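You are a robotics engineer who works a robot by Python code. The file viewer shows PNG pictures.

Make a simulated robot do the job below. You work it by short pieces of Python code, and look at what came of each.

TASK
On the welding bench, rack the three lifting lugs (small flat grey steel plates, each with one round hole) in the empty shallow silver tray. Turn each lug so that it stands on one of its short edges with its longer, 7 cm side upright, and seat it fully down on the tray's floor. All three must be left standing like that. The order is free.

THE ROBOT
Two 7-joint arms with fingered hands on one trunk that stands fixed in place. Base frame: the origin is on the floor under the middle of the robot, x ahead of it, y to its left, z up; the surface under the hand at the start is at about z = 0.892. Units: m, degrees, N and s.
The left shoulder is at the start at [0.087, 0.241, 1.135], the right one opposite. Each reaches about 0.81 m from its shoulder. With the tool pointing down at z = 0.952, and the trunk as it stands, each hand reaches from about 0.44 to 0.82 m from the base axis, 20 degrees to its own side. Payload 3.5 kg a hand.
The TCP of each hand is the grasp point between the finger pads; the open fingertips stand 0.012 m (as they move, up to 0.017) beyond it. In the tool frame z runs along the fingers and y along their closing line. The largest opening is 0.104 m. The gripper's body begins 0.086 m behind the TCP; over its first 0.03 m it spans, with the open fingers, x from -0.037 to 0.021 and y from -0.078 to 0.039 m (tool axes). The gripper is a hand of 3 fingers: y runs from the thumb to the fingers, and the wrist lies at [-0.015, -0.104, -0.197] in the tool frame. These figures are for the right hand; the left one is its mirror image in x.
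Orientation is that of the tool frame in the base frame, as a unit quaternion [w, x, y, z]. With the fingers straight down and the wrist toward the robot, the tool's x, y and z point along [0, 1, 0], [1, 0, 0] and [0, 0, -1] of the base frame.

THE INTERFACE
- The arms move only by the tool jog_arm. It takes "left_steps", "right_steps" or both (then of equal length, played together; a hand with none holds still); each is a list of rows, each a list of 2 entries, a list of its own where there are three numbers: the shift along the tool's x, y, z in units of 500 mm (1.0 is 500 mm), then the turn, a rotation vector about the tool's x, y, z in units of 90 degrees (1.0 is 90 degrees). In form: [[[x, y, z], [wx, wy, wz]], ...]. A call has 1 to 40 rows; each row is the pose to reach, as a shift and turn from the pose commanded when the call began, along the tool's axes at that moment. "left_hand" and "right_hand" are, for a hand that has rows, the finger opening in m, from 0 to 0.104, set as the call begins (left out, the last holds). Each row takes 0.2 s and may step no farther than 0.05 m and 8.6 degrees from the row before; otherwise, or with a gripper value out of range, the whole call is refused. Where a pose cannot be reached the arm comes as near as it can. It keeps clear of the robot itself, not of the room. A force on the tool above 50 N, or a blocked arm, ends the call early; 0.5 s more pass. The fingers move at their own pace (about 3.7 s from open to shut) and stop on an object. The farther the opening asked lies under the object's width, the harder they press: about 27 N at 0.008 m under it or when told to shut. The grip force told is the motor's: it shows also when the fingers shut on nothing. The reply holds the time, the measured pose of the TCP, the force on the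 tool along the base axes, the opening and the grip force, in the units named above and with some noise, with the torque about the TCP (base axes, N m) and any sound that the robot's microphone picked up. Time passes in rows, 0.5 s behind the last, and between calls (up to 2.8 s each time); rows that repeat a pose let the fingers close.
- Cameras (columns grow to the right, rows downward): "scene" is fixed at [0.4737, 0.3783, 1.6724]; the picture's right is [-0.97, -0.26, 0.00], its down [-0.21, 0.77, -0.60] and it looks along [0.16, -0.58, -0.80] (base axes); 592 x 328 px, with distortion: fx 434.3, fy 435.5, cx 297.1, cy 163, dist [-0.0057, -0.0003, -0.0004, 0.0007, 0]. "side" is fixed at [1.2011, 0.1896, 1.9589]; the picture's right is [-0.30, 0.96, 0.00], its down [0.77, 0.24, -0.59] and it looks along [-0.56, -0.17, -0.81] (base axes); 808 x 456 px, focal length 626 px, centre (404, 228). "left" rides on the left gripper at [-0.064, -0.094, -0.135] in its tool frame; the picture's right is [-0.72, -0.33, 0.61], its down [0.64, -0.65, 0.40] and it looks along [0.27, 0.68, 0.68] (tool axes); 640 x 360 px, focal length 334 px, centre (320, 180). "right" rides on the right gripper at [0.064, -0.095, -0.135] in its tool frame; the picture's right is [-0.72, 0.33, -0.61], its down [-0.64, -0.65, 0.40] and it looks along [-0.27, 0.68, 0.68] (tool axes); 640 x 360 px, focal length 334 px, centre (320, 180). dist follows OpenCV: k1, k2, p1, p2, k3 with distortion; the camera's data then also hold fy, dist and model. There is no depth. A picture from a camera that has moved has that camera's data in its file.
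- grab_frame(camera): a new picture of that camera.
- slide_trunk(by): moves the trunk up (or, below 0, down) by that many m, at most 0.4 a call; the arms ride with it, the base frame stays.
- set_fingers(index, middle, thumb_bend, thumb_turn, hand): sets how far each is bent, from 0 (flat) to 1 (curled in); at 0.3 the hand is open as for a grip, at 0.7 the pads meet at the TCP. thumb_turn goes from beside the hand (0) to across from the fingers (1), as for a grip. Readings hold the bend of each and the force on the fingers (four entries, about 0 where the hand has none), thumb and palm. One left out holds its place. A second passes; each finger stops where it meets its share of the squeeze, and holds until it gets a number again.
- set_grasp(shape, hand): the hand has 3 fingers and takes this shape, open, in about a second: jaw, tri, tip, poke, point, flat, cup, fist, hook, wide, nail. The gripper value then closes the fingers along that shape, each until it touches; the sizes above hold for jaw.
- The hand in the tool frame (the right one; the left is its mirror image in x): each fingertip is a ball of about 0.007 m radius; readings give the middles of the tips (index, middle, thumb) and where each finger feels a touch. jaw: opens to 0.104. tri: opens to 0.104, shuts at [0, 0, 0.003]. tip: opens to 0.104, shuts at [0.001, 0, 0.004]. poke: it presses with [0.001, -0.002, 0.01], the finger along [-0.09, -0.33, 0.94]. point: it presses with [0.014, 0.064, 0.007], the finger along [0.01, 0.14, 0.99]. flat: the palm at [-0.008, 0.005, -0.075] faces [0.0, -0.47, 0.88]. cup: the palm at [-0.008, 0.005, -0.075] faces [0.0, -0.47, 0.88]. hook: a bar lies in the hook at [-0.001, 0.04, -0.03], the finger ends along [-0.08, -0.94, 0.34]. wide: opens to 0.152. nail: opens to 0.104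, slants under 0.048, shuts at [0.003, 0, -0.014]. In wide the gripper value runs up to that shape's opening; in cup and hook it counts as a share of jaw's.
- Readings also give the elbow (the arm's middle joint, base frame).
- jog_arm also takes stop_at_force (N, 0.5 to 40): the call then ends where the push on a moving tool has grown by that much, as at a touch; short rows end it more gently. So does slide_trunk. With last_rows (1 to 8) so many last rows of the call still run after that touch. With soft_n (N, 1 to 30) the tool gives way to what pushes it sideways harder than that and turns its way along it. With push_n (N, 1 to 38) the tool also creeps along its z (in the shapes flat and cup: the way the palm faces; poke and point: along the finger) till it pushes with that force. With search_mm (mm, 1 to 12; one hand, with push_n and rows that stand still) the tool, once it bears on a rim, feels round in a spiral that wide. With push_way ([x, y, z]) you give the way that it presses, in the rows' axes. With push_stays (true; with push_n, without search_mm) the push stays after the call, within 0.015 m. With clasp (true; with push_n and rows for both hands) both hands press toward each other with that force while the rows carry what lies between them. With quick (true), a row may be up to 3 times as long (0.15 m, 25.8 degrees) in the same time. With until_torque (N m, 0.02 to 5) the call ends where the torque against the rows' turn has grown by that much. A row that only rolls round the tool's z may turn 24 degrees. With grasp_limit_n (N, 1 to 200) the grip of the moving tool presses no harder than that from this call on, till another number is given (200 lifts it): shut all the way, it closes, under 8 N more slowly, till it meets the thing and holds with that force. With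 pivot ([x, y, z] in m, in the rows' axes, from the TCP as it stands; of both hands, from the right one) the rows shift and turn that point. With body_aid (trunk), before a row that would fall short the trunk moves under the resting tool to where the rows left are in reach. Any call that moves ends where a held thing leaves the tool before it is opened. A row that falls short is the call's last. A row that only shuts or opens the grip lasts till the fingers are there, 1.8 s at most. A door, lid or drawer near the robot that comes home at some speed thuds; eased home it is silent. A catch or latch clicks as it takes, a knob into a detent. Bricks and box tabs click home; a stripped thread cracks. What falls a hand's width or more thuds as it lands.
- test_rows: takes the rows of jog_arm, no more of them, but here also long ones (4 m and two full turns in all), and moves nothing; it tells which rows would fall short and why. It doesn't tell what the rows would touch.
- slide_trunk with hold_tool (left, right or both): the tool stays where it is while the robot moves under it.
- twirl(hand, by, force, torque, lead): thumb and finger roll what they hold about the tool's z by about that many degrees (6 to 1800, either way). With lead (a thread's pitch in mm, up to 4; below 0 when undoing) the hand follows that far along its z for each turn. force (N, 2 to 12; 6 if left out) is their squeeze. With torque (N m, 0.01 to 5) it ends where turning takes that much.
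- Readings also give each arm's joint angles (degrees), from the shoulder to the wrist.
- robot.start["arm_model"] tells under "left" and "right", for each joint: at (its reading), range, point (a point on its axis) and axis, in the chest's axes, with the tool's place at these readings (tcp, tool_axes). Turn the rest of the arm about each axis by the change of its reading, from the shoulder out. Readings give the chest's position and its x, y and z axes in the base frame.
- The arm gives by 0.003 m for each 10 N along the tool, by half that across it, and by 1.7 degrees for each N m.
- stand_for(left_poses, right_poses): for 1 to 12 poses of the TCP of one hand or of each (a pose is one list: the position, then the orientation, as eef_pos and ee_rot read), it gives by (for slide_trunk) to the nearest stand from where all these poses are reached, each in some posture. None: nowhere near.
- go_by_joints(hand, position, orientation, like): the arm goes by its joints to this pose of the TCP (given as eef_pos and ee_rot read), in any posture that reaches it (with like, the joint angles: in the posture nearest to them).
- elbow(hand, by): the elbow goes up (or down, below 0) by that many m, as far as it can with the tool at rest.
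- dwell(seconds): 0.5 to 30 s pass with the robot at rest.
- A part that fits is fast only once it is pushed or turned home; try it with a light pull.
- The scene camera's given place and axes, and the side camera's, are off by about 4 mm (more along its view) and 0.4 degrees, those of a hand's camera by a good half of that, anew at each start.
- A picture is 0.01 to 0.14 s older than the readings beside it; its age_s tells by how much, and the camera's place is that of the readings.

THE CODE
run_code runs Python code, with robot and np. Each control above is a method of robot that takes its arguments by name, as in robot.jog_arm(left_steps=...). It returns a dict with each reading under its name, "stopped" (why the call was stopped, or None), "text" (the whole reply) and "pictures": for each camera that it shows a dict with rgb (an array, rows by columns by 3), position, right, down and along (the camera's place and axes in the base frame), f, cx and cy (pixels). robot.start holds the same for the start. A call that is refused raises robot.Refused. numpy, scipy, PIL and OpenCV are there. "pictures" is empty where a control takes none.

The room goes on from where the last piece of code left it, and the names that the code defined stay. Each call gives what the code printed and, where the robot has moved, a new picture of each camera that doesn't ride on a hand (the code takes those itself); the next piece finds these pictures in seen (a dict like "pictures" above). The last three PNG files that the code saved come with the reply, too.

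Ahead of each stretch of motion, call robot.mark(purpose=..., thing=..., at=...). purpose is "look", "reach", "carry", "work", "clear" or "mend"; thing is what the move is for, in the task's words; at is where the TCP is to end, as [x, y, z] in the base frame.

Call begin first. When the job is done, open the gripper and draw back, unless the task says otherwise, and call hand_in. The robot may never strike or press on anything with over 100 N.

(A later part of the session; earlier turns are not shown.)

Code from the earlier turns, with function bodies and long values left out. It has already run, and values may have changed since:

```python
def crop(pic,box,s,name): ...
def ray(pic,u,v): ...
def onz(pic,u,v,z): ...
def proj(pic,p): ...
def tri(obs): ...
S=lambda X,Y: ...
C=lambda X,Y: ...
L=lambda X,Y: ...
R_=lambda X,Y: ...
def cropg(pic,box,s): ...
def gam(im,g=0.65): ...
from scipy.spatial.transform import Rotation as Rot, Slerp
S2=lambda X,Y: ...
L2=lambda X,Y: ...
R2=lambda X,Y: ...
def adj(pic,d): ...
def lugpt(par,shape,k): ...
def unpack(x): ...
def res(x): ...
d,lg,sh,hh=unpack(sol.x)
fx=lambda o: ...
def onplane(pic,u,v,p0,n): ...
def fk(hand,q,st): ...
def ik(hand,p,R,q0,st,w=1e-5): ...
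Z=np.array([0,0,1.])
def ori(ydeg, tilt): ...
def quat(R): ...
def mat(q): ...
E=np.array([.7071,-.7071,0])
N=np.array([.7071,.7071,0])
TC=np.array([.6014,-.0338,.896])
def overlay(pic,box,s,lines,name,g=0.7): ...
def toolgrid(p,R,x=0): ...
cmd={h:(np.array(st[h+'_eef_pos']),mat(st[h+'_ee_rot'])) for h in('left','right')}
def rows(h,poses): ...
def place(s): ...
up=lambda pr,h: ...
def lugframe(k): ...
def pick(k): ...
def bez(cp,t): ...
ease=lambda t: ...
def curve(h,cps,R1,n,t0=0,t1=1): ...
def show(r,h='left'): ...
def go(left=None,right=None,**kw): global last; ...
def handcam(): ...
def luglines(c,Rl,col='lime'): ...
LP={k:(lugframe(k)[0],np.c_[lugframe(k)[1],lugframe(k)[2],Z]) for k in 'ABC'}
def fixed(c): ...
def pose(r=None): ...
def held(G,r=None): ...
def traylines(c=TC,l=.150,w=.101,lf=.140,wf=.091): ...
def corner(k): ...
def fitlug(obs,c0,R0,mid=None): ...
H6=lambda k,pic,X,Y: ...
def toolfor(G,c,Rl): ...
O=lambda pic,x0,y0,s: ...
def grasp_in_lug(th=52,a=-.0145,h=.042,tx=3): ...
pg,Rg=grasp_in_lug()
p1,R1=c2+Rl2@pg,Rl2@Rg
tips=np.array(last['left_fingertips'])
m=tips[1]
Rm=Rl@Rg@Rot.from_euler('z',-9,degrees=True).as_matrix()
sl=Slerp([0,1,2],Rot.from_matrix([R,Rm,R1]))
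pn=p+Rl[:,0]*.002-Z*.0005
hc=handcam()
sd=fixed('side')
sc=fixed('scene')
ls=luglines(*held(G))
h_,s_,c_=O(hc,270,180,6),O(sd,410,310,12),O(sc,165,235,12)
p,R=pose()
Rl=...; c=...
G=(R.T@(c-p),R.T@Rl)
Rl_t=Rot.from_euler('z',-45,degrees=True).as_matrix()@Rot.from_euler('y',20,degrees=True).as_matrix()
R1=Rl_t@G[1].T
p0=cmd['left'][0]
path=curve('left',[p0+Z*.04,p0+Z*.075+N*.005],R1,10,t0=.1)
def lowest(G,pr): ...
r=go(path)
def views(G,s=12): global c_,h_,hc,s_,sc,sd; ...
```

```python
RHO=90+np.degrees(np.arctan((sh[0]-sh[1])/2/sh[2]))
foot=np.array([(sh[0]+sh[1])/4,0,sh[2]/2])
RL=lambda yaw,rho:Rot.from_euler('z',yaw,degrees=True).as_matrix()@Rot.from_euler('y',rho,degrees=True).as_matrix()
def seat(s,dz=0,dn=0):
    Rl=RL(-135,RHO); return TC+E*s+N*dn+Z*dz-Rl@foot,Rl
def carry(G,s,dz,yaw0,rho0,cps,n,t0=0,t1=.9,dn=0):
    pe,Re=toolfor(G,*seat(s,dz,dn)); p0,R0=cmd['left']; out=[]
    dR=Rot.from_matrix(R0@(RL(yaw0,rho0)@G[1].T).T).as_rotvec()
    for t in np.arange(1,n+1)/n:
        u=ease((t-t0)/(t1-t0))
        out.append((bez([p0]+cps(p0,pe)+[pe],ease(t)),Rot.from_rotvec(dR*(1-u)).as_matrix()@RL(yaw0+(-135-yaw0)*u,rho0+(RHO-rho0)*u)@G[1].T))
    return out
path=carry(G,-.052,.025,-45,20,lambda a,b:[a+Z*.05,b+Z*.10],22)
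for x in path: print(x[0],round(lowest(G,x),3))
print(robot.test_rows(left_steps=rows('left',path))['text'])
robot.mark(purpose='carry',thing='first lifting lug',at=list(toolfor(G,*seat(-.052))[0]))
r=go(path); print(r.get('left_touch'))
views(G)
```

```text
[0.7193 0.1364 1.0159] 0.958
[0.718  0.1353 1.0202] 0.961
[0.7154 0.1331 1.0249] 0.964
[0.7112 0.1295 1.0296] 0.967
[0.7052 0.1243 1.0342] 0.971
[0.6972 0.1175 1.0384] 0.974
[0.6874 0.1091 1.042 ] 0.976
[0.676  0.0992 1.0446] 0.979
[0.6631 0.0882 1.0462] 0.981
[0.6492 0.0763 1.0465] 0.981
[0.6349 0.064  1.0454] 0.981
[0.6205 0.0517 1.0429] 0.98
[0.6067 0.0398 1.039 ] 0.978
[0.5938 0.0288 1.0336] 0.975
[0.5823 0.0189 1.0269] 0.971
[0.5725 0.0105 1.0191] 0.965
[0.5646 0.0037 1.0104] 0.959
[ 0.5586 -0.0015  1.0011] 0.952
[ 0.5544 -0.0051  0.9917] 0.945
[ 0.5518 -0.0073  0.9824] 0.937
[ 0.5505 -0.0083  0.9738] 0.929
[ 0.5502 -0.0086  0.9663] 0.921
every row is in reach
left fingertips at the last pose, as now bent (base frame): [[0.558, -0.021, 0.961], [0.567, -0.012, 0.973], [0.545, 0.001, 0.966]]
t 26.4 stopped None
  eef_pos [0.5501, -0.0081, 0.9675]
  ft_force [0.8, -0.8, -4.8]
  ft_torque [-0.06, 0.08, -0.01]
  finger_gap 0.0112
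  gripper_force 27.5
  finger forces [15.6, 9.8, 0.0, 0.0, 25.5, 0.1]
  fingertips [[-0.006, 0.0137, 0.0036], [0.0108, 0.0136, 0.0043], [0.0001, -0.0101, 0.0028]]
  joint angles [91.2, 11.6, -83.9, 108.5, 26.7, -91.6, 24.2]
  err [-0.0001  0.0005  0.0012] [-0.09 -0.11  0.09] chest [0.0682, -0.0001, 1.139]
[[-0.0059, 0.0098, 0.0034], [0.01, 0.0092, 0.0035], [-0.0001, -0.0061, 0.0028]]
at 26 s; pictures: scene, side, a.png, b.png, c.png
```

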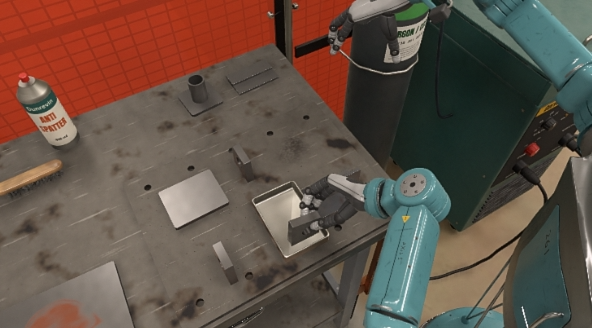

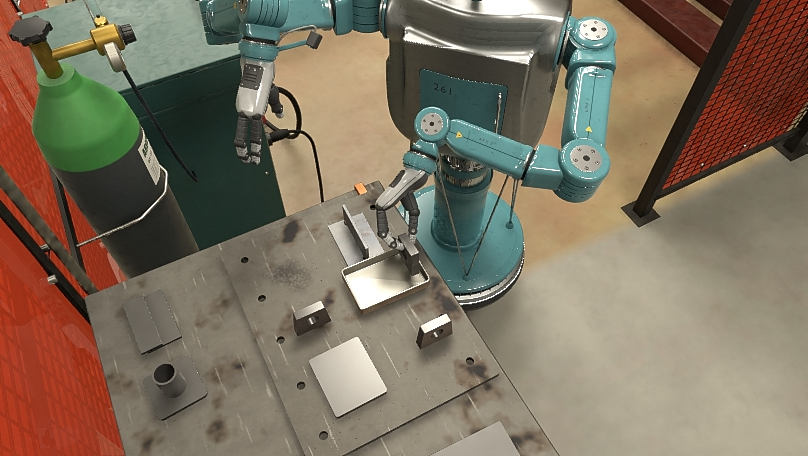

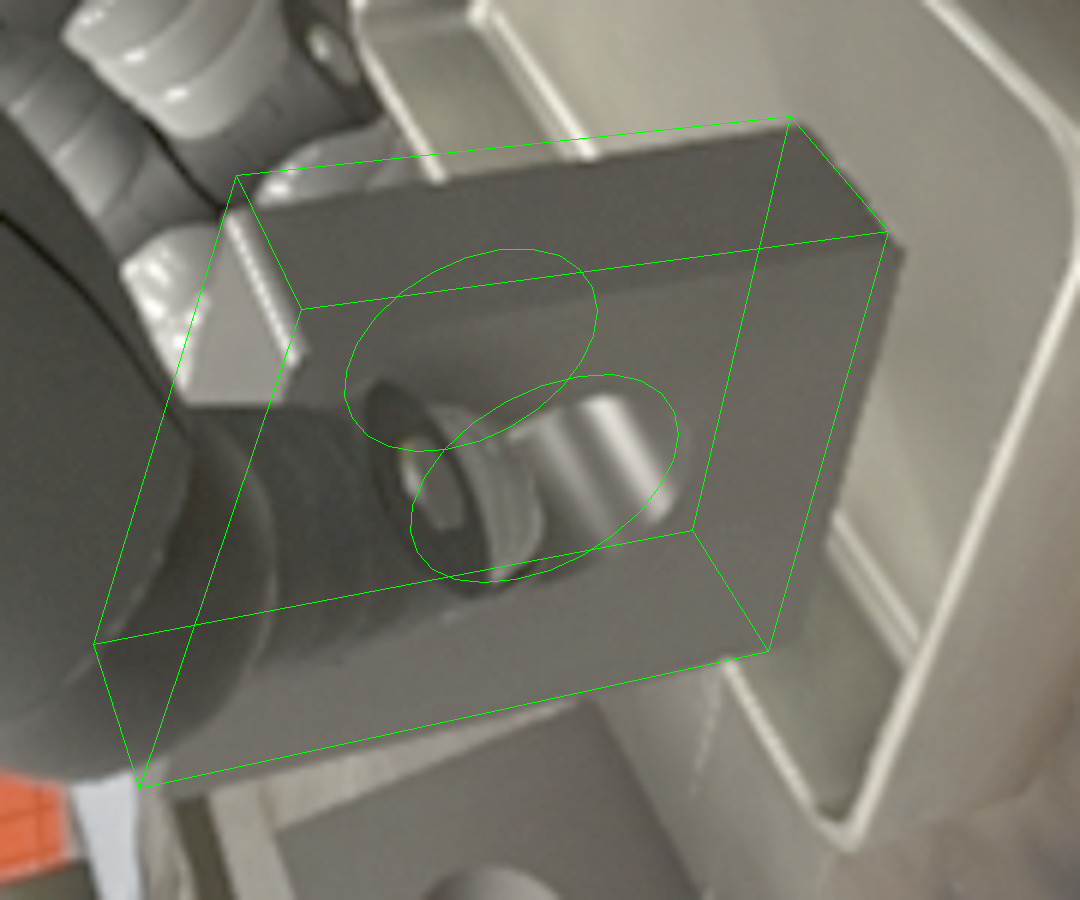

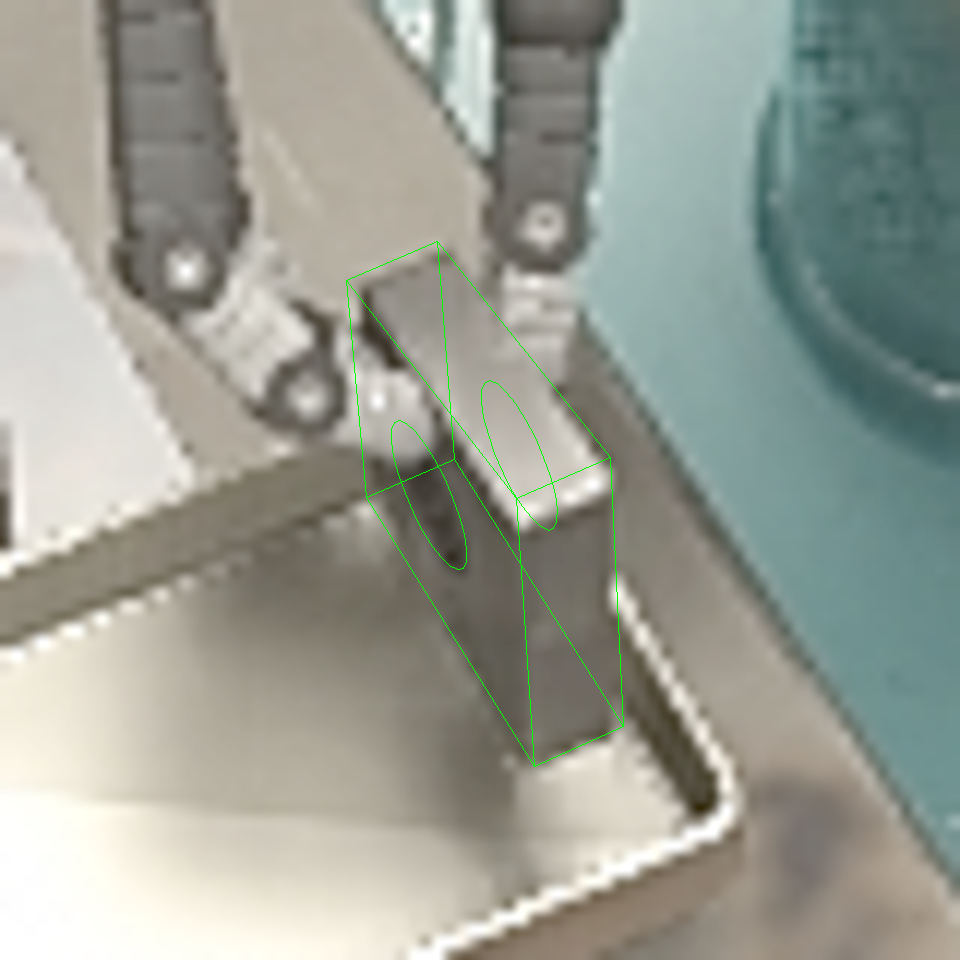

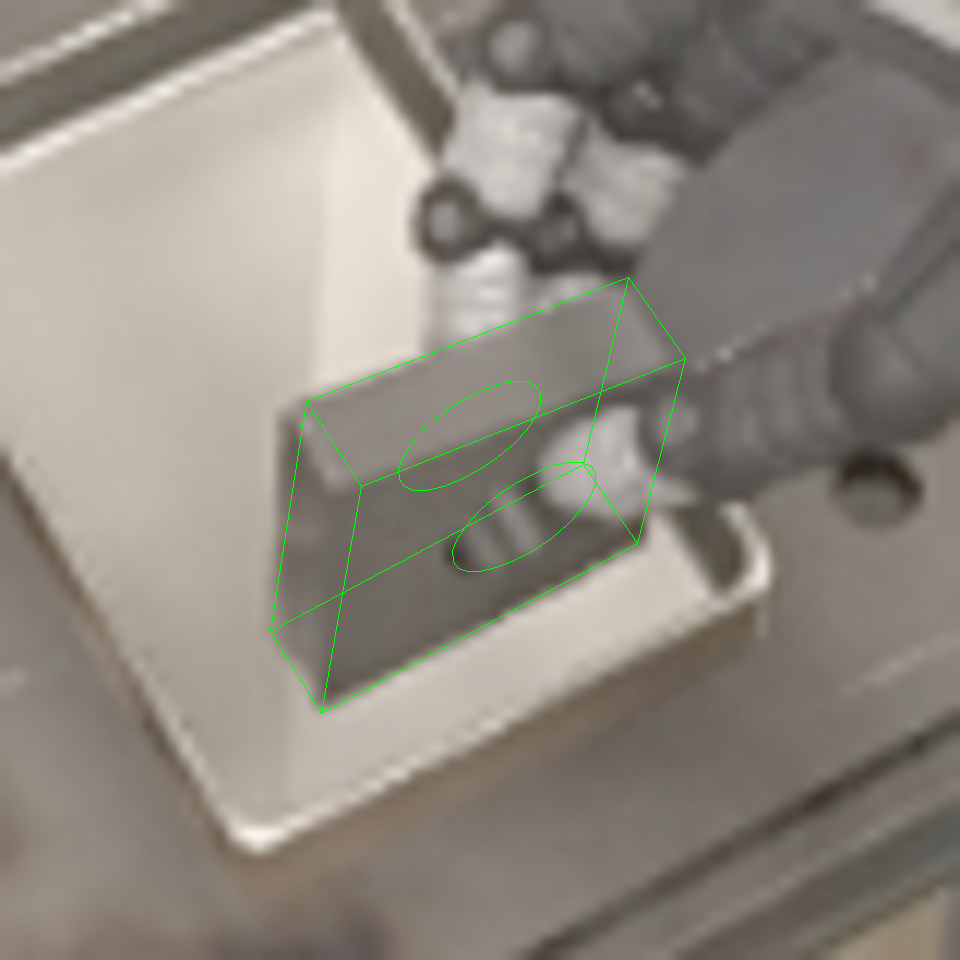

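```python
p,R=pose()
c,Rl=fitlug([h_('1',908,250),h_('2',803,119),h_('1b',800,645),h_('4b',160,803),h_('3',226,211),h_('4',297,360),
 s_('3',355,287),s_('4',445,250),s_('3b',522,528),s_('4b',615,487),s_('2b',535,764),s_('1b',622,722),
 c_('3b',284,408),c_('4b',340,495),c_('1b',322,712),c_('1',645,545),c_('4',676,358),c_('3',615,278)],*held(G))
for t in last['left_touch']: print(Rl.T@(p+R@t-c))
G=(R.T@(c-p),R.T@Rl)
def report(c,Rl):
    print('turn needed (E,N,Z)',np.array([E,N,Z])@np.degrees(Rot.from_matrix(seat(0)[1]@Rl.T).as_rotvec()))
    for k in('1','2','1b','2b'): print(k,np.array([E,N,Z])@(c+Rl@corner(k)-TC))
report(c,Rl)
overlay(hc,(250,120,640,360),3,luglines(c,Rl)+traylines(),'a.png')
```

```text
res [-1.5 -0.3  0.   0.9 -0.3 -0.1  0.7 -0.9  0.9  0.  -0.8 -0.8  0.7 -0.4  0.9 -0.4  0.  -0.3  0.2 -0.2 -0.2  0.3  0.2  0.6  0.3  0.7 -0.   0.6  0.6  0.8  0.5
  0.6  0.1  1.1  0.7  1. ] d [ 0.0006  0.0007 -0.0029] [ 2.238  -3.8007 -0.966 ]
[-0.0103  0.0092  0.0469]
[-0.0209  0.0093  0.035 ]
[-0.0142 -0.0064  0.0418]
turn needed (E,N,Z) [ 3.7888 -1.0699  2.0306]
1 [-0.0633 -0.0298  0.0272]
2 [-0.0469 -0.0304  0.0269]
1b [-0.0613  0.0286  0.0233]
2b [-0.0449  0.028   0.023 ]
at 26 s; pictures: a.png
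```

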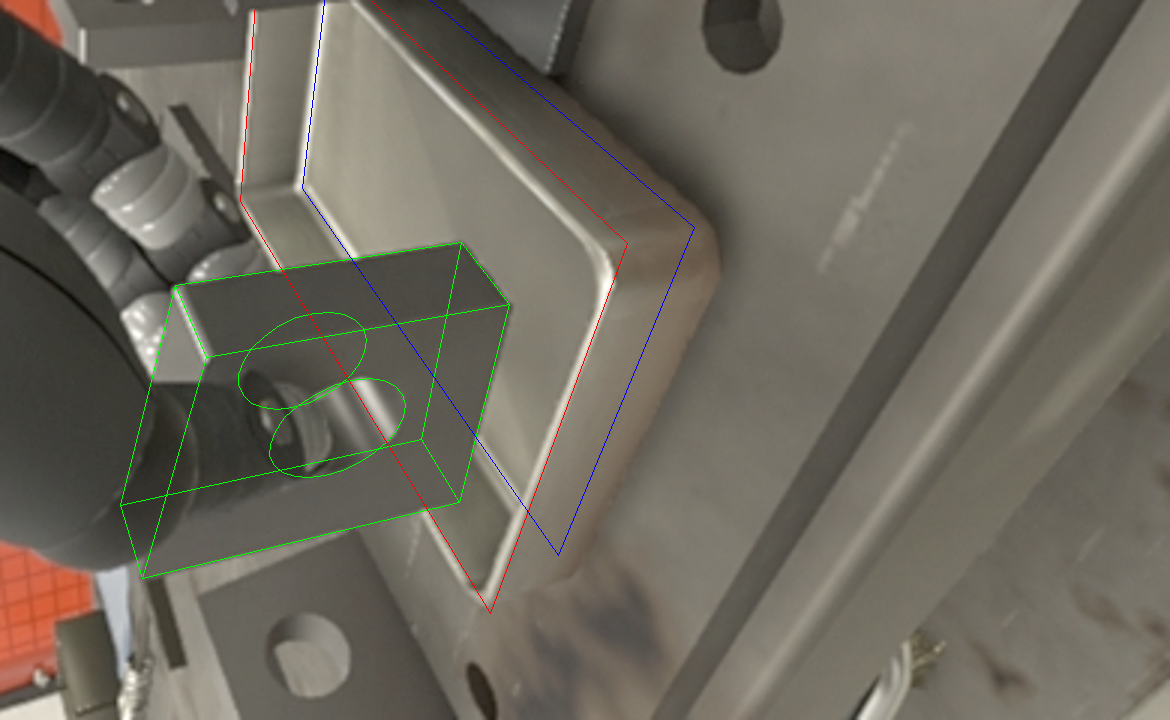

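```python
def lower(G,s,n=5,dn=0):
    pe,Re=toolfor(G,*seat(s,0,dn))
    path=curve('left',[pe+Z*.004],Re,n)+[(pe+Z*z,Re) for z in np.arange(.0025,-.0065,-.0012)]
    r=go(path,stop_at_force=6); print('seat z',pe,r.get('left_touch')); return r
r=lower(G,-.052)
views(G); report(*held(G))
```

```text
t 29.4 stopped stopped in row 12 (left hand): the force on the tool changed by as much as was asked; the commanded pose now lies on the row's line, as far along as the tool got
  eef_pos [0.5502, -0.011, 0.9414]
  ft_force [0.4, -0.7, -2.4]
  ft_torque [-0.01, 0.04, 0.01]
  finger_gap 0.0111
  gripper_force 27.5
  finger forces [15.9, 10.4, 0.0, 0.0, 26.1, 0.0]
  fingertips [[-0.0058, 0.013, 0.0027], [0.0099, 0.0144, 0.0046], [0.0001, -0.0101, 0.0028]]
  joint angles [88.6, 9.4, -88.5, 107.2, 19.1, -93.3, 27.5]
  err [0. 0. 0.] [0. 0. 0.] chest [0.068, -0.0002, 1.1389]
seat z [ 0.5499 -0.011   0.9412] [[-0.0058, 0.01, 0.003], [0.01, 0.0088, 0.0027], [0.0003, -0.0074, 0.0022]]
turn needed (E,N,Z) [0.1261 0.4376 0.0271]
1 [-0.0597 -0.0292  0.0002]
2 [-0.0432 -0.0293  0.0003]
1b [-0.0596  0.0294  0.0001]
2b [-0.0432  0.0294  0.0002]
at 29 s; pictures: scene, side, a.png, b.png, c.png
```

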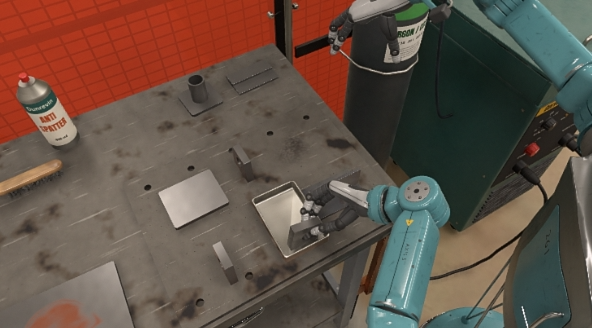

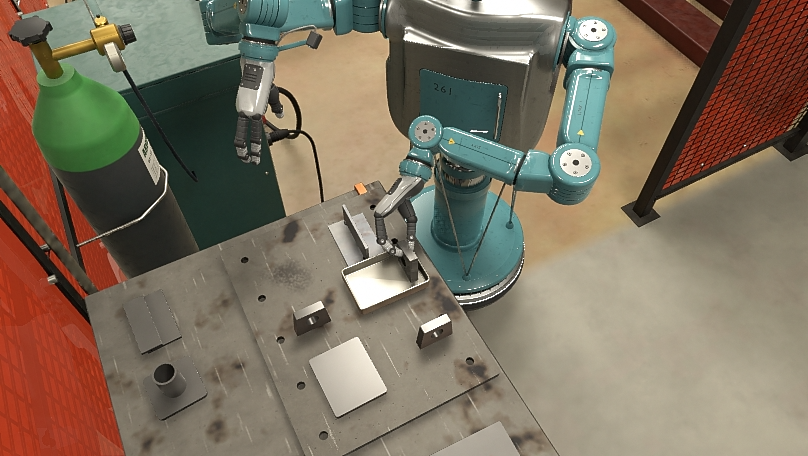

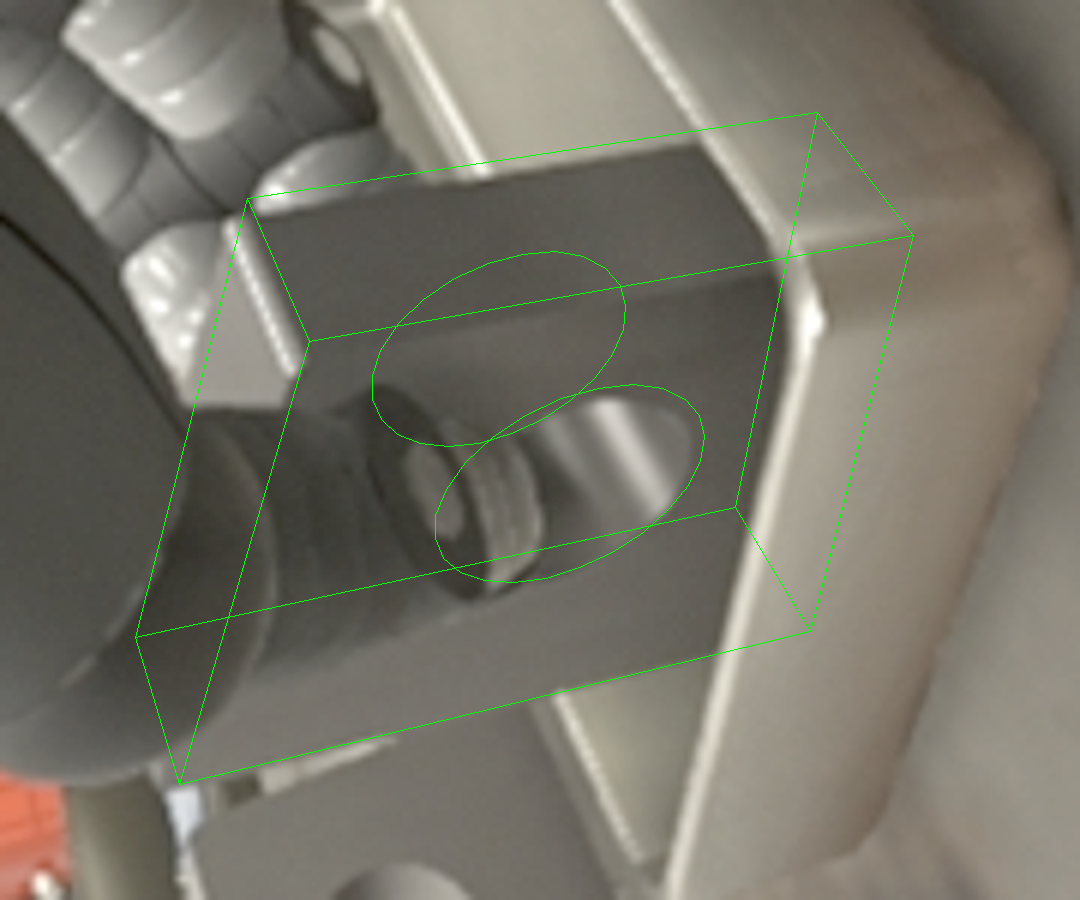

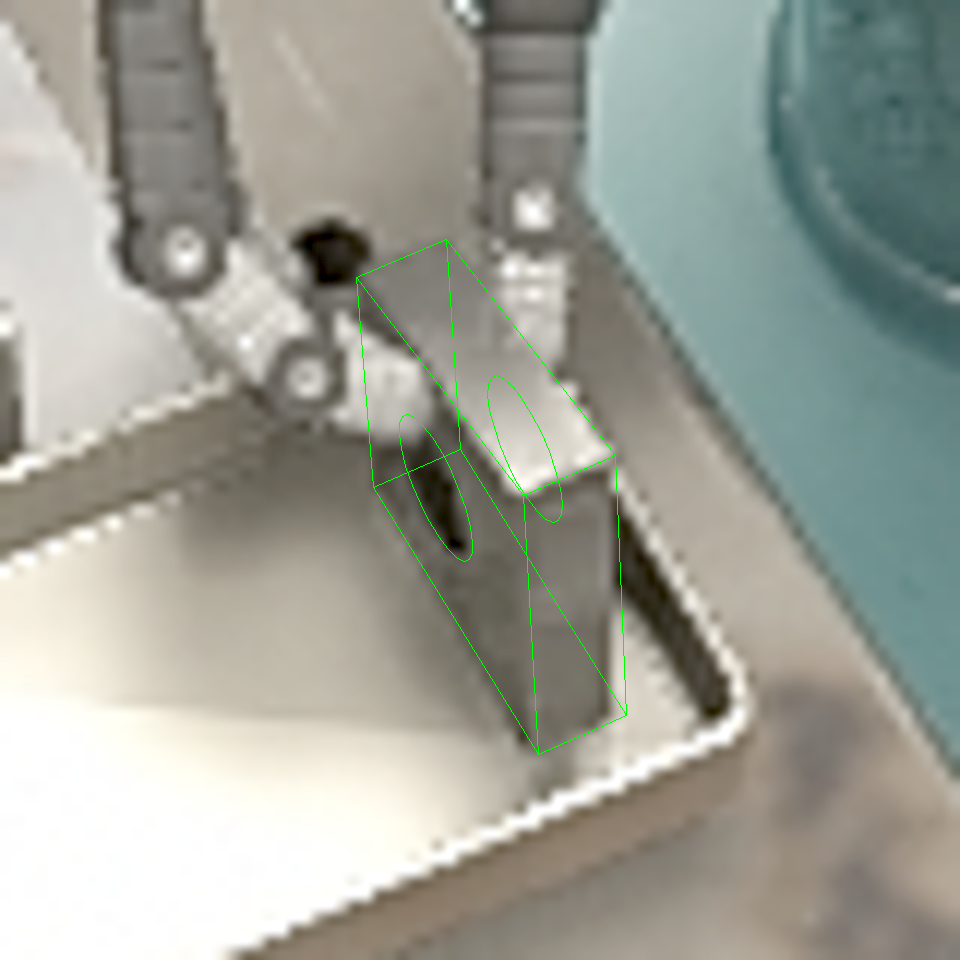

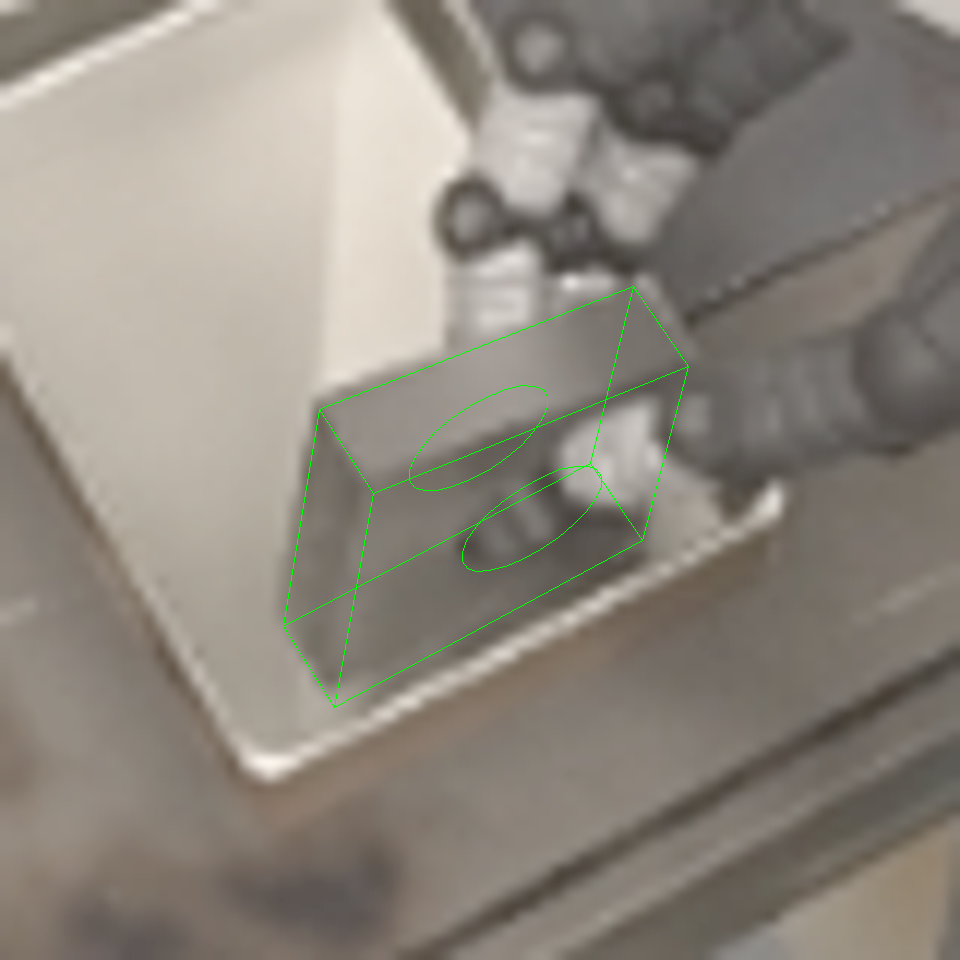

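```python
p,R=pose()
x,_=tri([s_('',533,210)[1:],c_('',690,410)[1:]]); print(R.T@(x-p),_, np.array([E,N,Z])@(x-TC))
robot.mark(purpose='clear',thing='first lifting lug',at=list(p+Z*.06))
r=go([(cmd['left'][0]+E*.001-Z*.0005,cmd['left'][1])],left_hand=.028)
views(G)
```

```text
[ 0.0093 -0.0181 -0.0202] [array([-0.1, -0.1]), array([-0.1,  0.1])] [-0.0716 -0.0276  0.0653]
t 30.0 stopped None
  eef_pos [0.5494, -0.0123, 0.9413]
  ft_force [0.1, -1.0, 0.5]
  ft_torque [0.01, -0.02, 0.02]
  finger_gap 0.014
  gripper_force 0.0
  finger forces [0.6, 0.7, 0.1, 0.0, 1.3, 0.1]
  fingertips [[-0.0065, 0.0149, 0.0029], [0.0099, 0.0155, 0.0046], [0.0013, -0.0136, 0.0028]]
  joint angles [88.5, 9.2, -88.7, 106.9, 18.8, -93.3, 27.5]
  err [-0.0015 -0.0006  0.0004] [ 0.09 -0.08  0.13] chest [0.0678, -0.0002, 1.139]
at 30 s; pictures: scene, side, a.png, b.png, c.png
```

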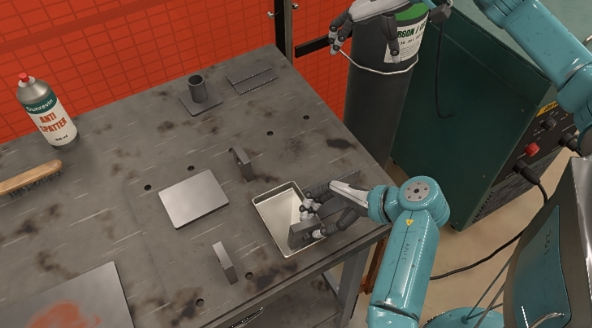

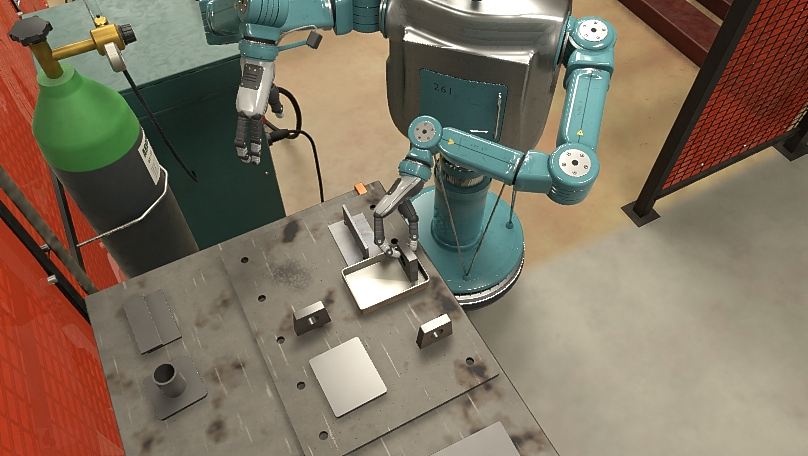

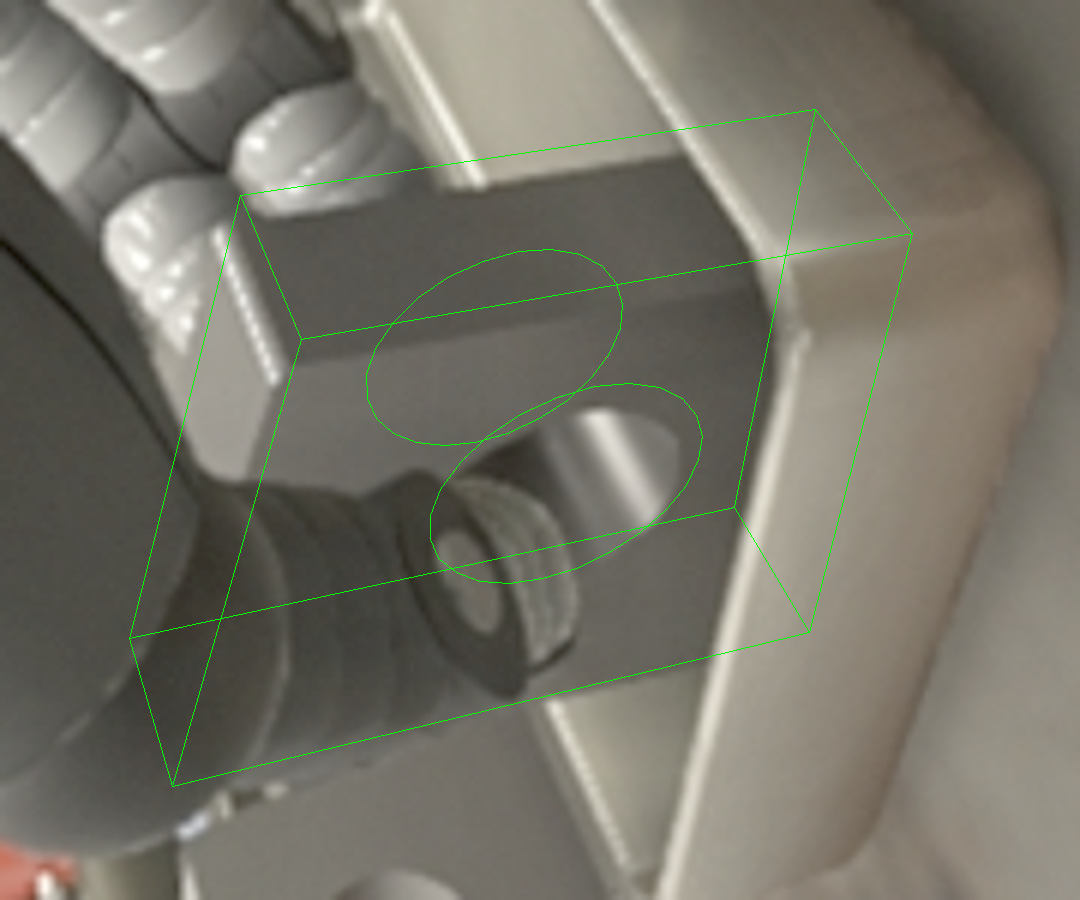

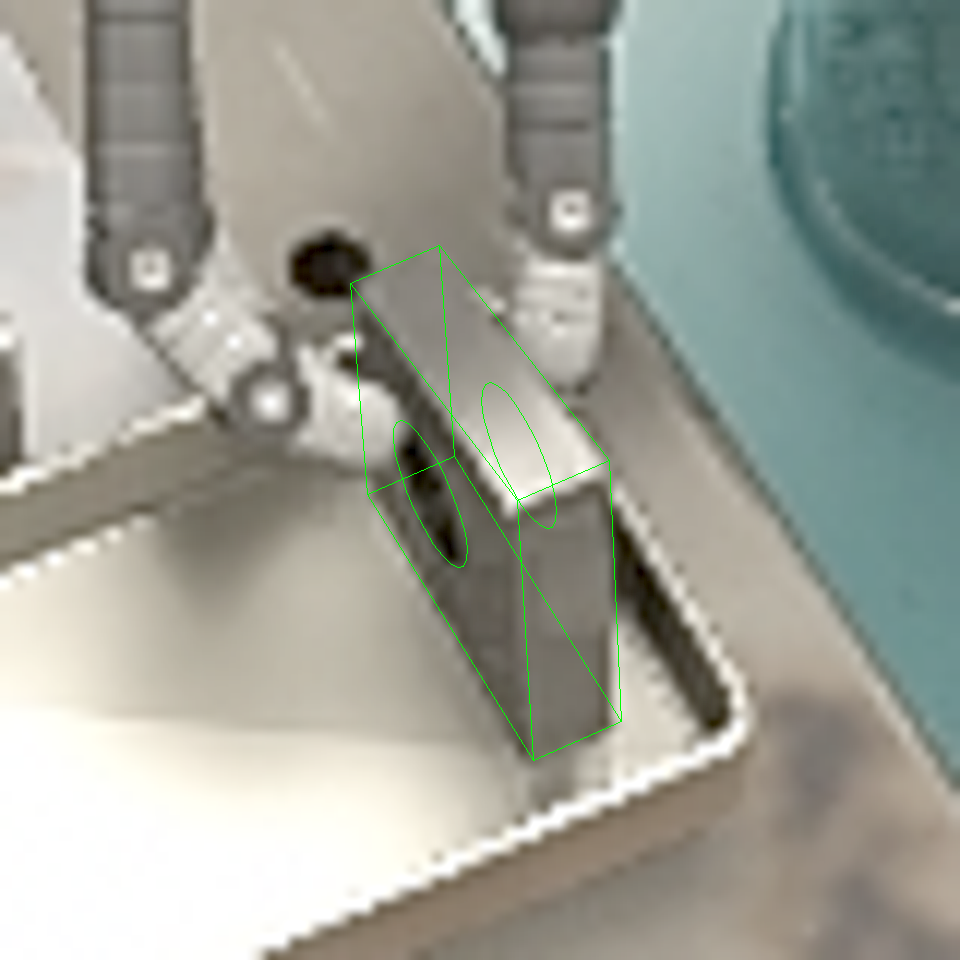

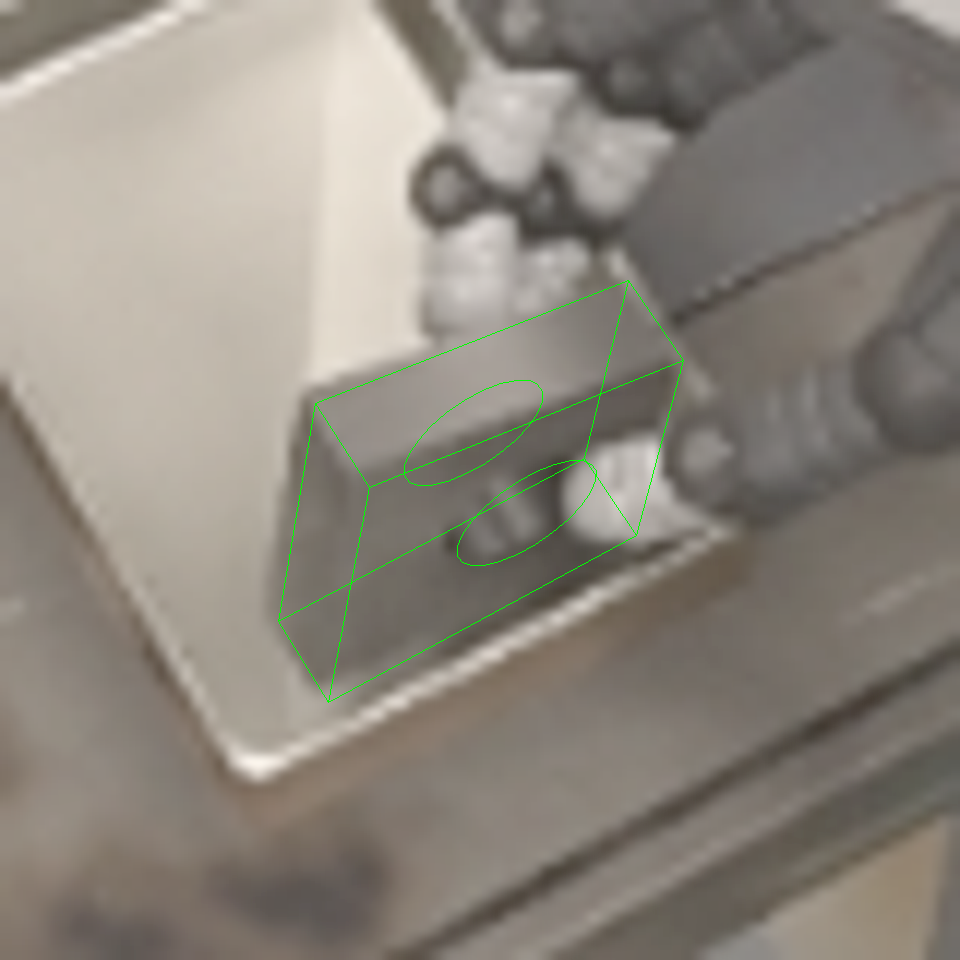

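```python
print(G[1][:,1]); GA=G
placed=[held(G)]
handpts=[([-.0065,.022,.004],.009),([.011,.022,.004],.009),([0,-.022,.003],.011),([0,-.028,-.02],.012),([0,-.036,-.046],.013),([0,-.034,-.08],.02),([.013,.046,-.03],.011),([-.01,.034,-.033],.011),([-.064,-.094,-.135],.028),([.01,0,-.1],.035)]
def clear(path,lugs):
    out=[]
    for p,R in path:
        m=1
        for c,Rl in lugs:
            for x,rad in handpts:
                q=Rl.T@(p+R@x-c); hw=sh[0]/2-np.clip(q[2],0,sh[2])*.114
                m=min(m,np.linalg.norm(np.maximum(np.abs(q-[0,0,sh[2]/2])-[hw,sh[3]/2,sh[2]/2],0))-rad)
        out.append(round(m*1000))
    return out
pg,Rg=grasp_in_lug(a=-.014,h=.041,tx=1); G0=(-Rg.T@pg,Rg.T)
def toward(k,cps,n,t0,t1,off=np.zeros(3)):
    pe,Re=toolfor(G0,*LP[k]); pe=pe+off; p0,R0=cmd['left']; out=[]; yaw1=np.degrees(lg[k][2])
    dR=Rot.from_matrix(R0@(RL(-135,RHO)@Rg).T).as_rotvec()
    for t in np.arange(1,n+1)/n:
        u=ease((t-t0)/(t1-t0))
        out.append((bez([p0]+cps(p0,pe)+[pe],ease(t)),Rot.from_rotvec(dR*(1-u)).as_matrix()@RL(-135+(yaw1+135)*u,RHO*(1-u))@Rg))
    return out
def steps(path):
    q=[cmd['left']]+path
    return max(np.linalg.norm(a[0]-b[0]) for a,b in zip(q,q[1:])),max(np.degrees(Rot.from_matrix(a[1]@b[1].T).magnitude()) for a,b in zip(q,q[1:]))
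path=toward('B',lambda a,b:[a+Z*.07-N*.02,a+Z*.10,b+Z*.10-E*.04,b+Z*.05-E*.025],34,.18,.85,off=np.array([.0015,0,0]))
print(clear(path,placed),clear(path,[LP['B']]),steps(path))
tr=robot.test_rows(left_steps=rows('left',path))['text']; print(tr)
```

```text
[0.0408 0.9967 0.0704]
[2, 2, 2, 5, 10, 15, 20, 25, 29, 33, 36, 38, 39, 43, 45, 48, 51, 56, 61, 66, 71, 76, 81, 85, 89, 91, 92, 91, 88, 87, 86, 85, 84, 83] [148, 149, 151, 152, 154, 154, 153, 151, 147, 142, 135, 127, 119, 109, 99, 88, 78, 68, 58, 50, 42, 36, 30, 24, 18, 12, 8, 5, 5, 2, 2, 2, 2, 2] (np.float64(0.012645148756684205), np.float64(7.484301030809722))
every row is in reach
left fingertips at the last pose, as now bent (base frame): [[0.7, 0.114, 0.94], [0.692, 0.12, 0.926], [0.669, 0.087, 0.935]]
at 30 s; pictures: scene, side
```

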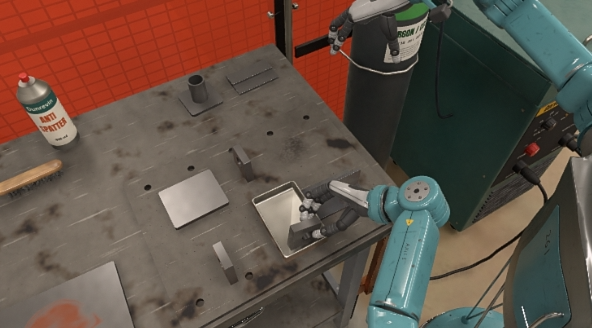

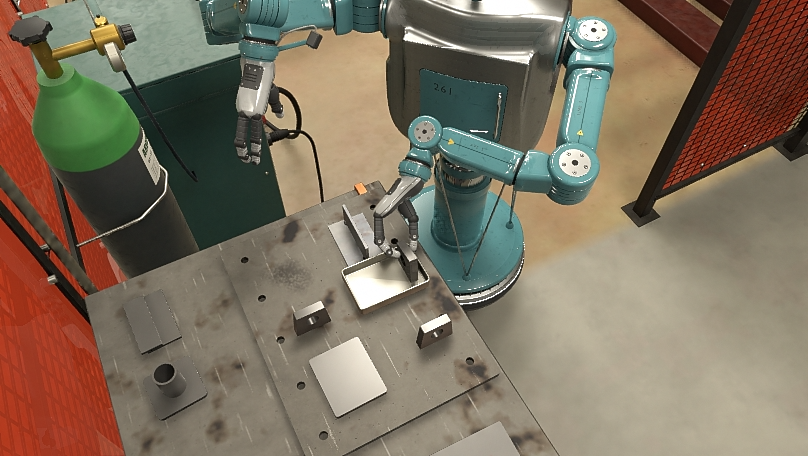

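```python
robot.mark(purpose='clear',thing='first lifting lug',at=list(path[6][0]))
r=go([path[i] for i in(0,2,4,6)],left_hand=.038)
robot.mark(purpose='reach',thing='second lifting lug',at=list(path[-1][0]))
r=go(path[7:])
p,R=pose(); G=(R.T@(LP['B'][0]-p),R.T@LP['B'][1])
views(G)
TIPS=np.array([[-0.0065, 0.0122, 0.0038], [0.0107, 0.0121, 0.0039], [-0.0003, -0.0127, 0.002]])
for t in TIPS: print(G[1].T@(t-G[0]))
```

```text
t 31.7 stopped None
  eef_pos [0.5475, -0.0122, 0.9877]
  ft_force [-0.1, -0.2, 0.3]
  ft_torque [0.0, 0.02, -0.03]
  finger_gap 0.0372
  gripper_force 0.1
  finger forces [0.1, 0.0, 0.0, 0.0, 0.1, 0.1]
  fingertips [[-0.006, 0.0264, 0.0043], [0.0111, 0.0267, 0.0046], [-0.0004, -0.0269, 0.0027]]
  joint angles [91.9, 8.0, -82.2, 107.0, 25.0, -97.7, 25.3]
  err [-0.0009  0.0008  0.0014] [ 0.12 -0.1  -0.01] chest [0.0679, -0.0001, 1.139]
t 37.5 stopped None
  eef_pos [0.6794, 0.1028, 0.9365]
  ft_force [0.0, -0.9, -0.1]
  ft_torque [0.0, 0.0, 0.01]
  finger_gap 0.0372
  gripper_force 0.1
  finger forces [0.0, 0.1, 0.0, 0.1, 0.0, 0.0]
  fingertips [[-0.006, 0.0264, 0.0043], [0.0111, 0.0267, 0.0046], [-0.0004, -0.0269, 0.0027]]
  joint angles [57.6, 22.5, -47.5, 98.3, 4.2, -72.3, 114.1]
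  err [-0.002   0.0004  0.0007] [ 0.17 -0.06 -0.21] chest [0.0678, -0.0001, 1.1391]
[-0.0095  0.0122  0.0461]
[-0.02    0.0121  0.0325]
[-0.0145 -0.0127  0.0419]
at 37 s; pictures: scene, side, a.png, b.png, c.png
```

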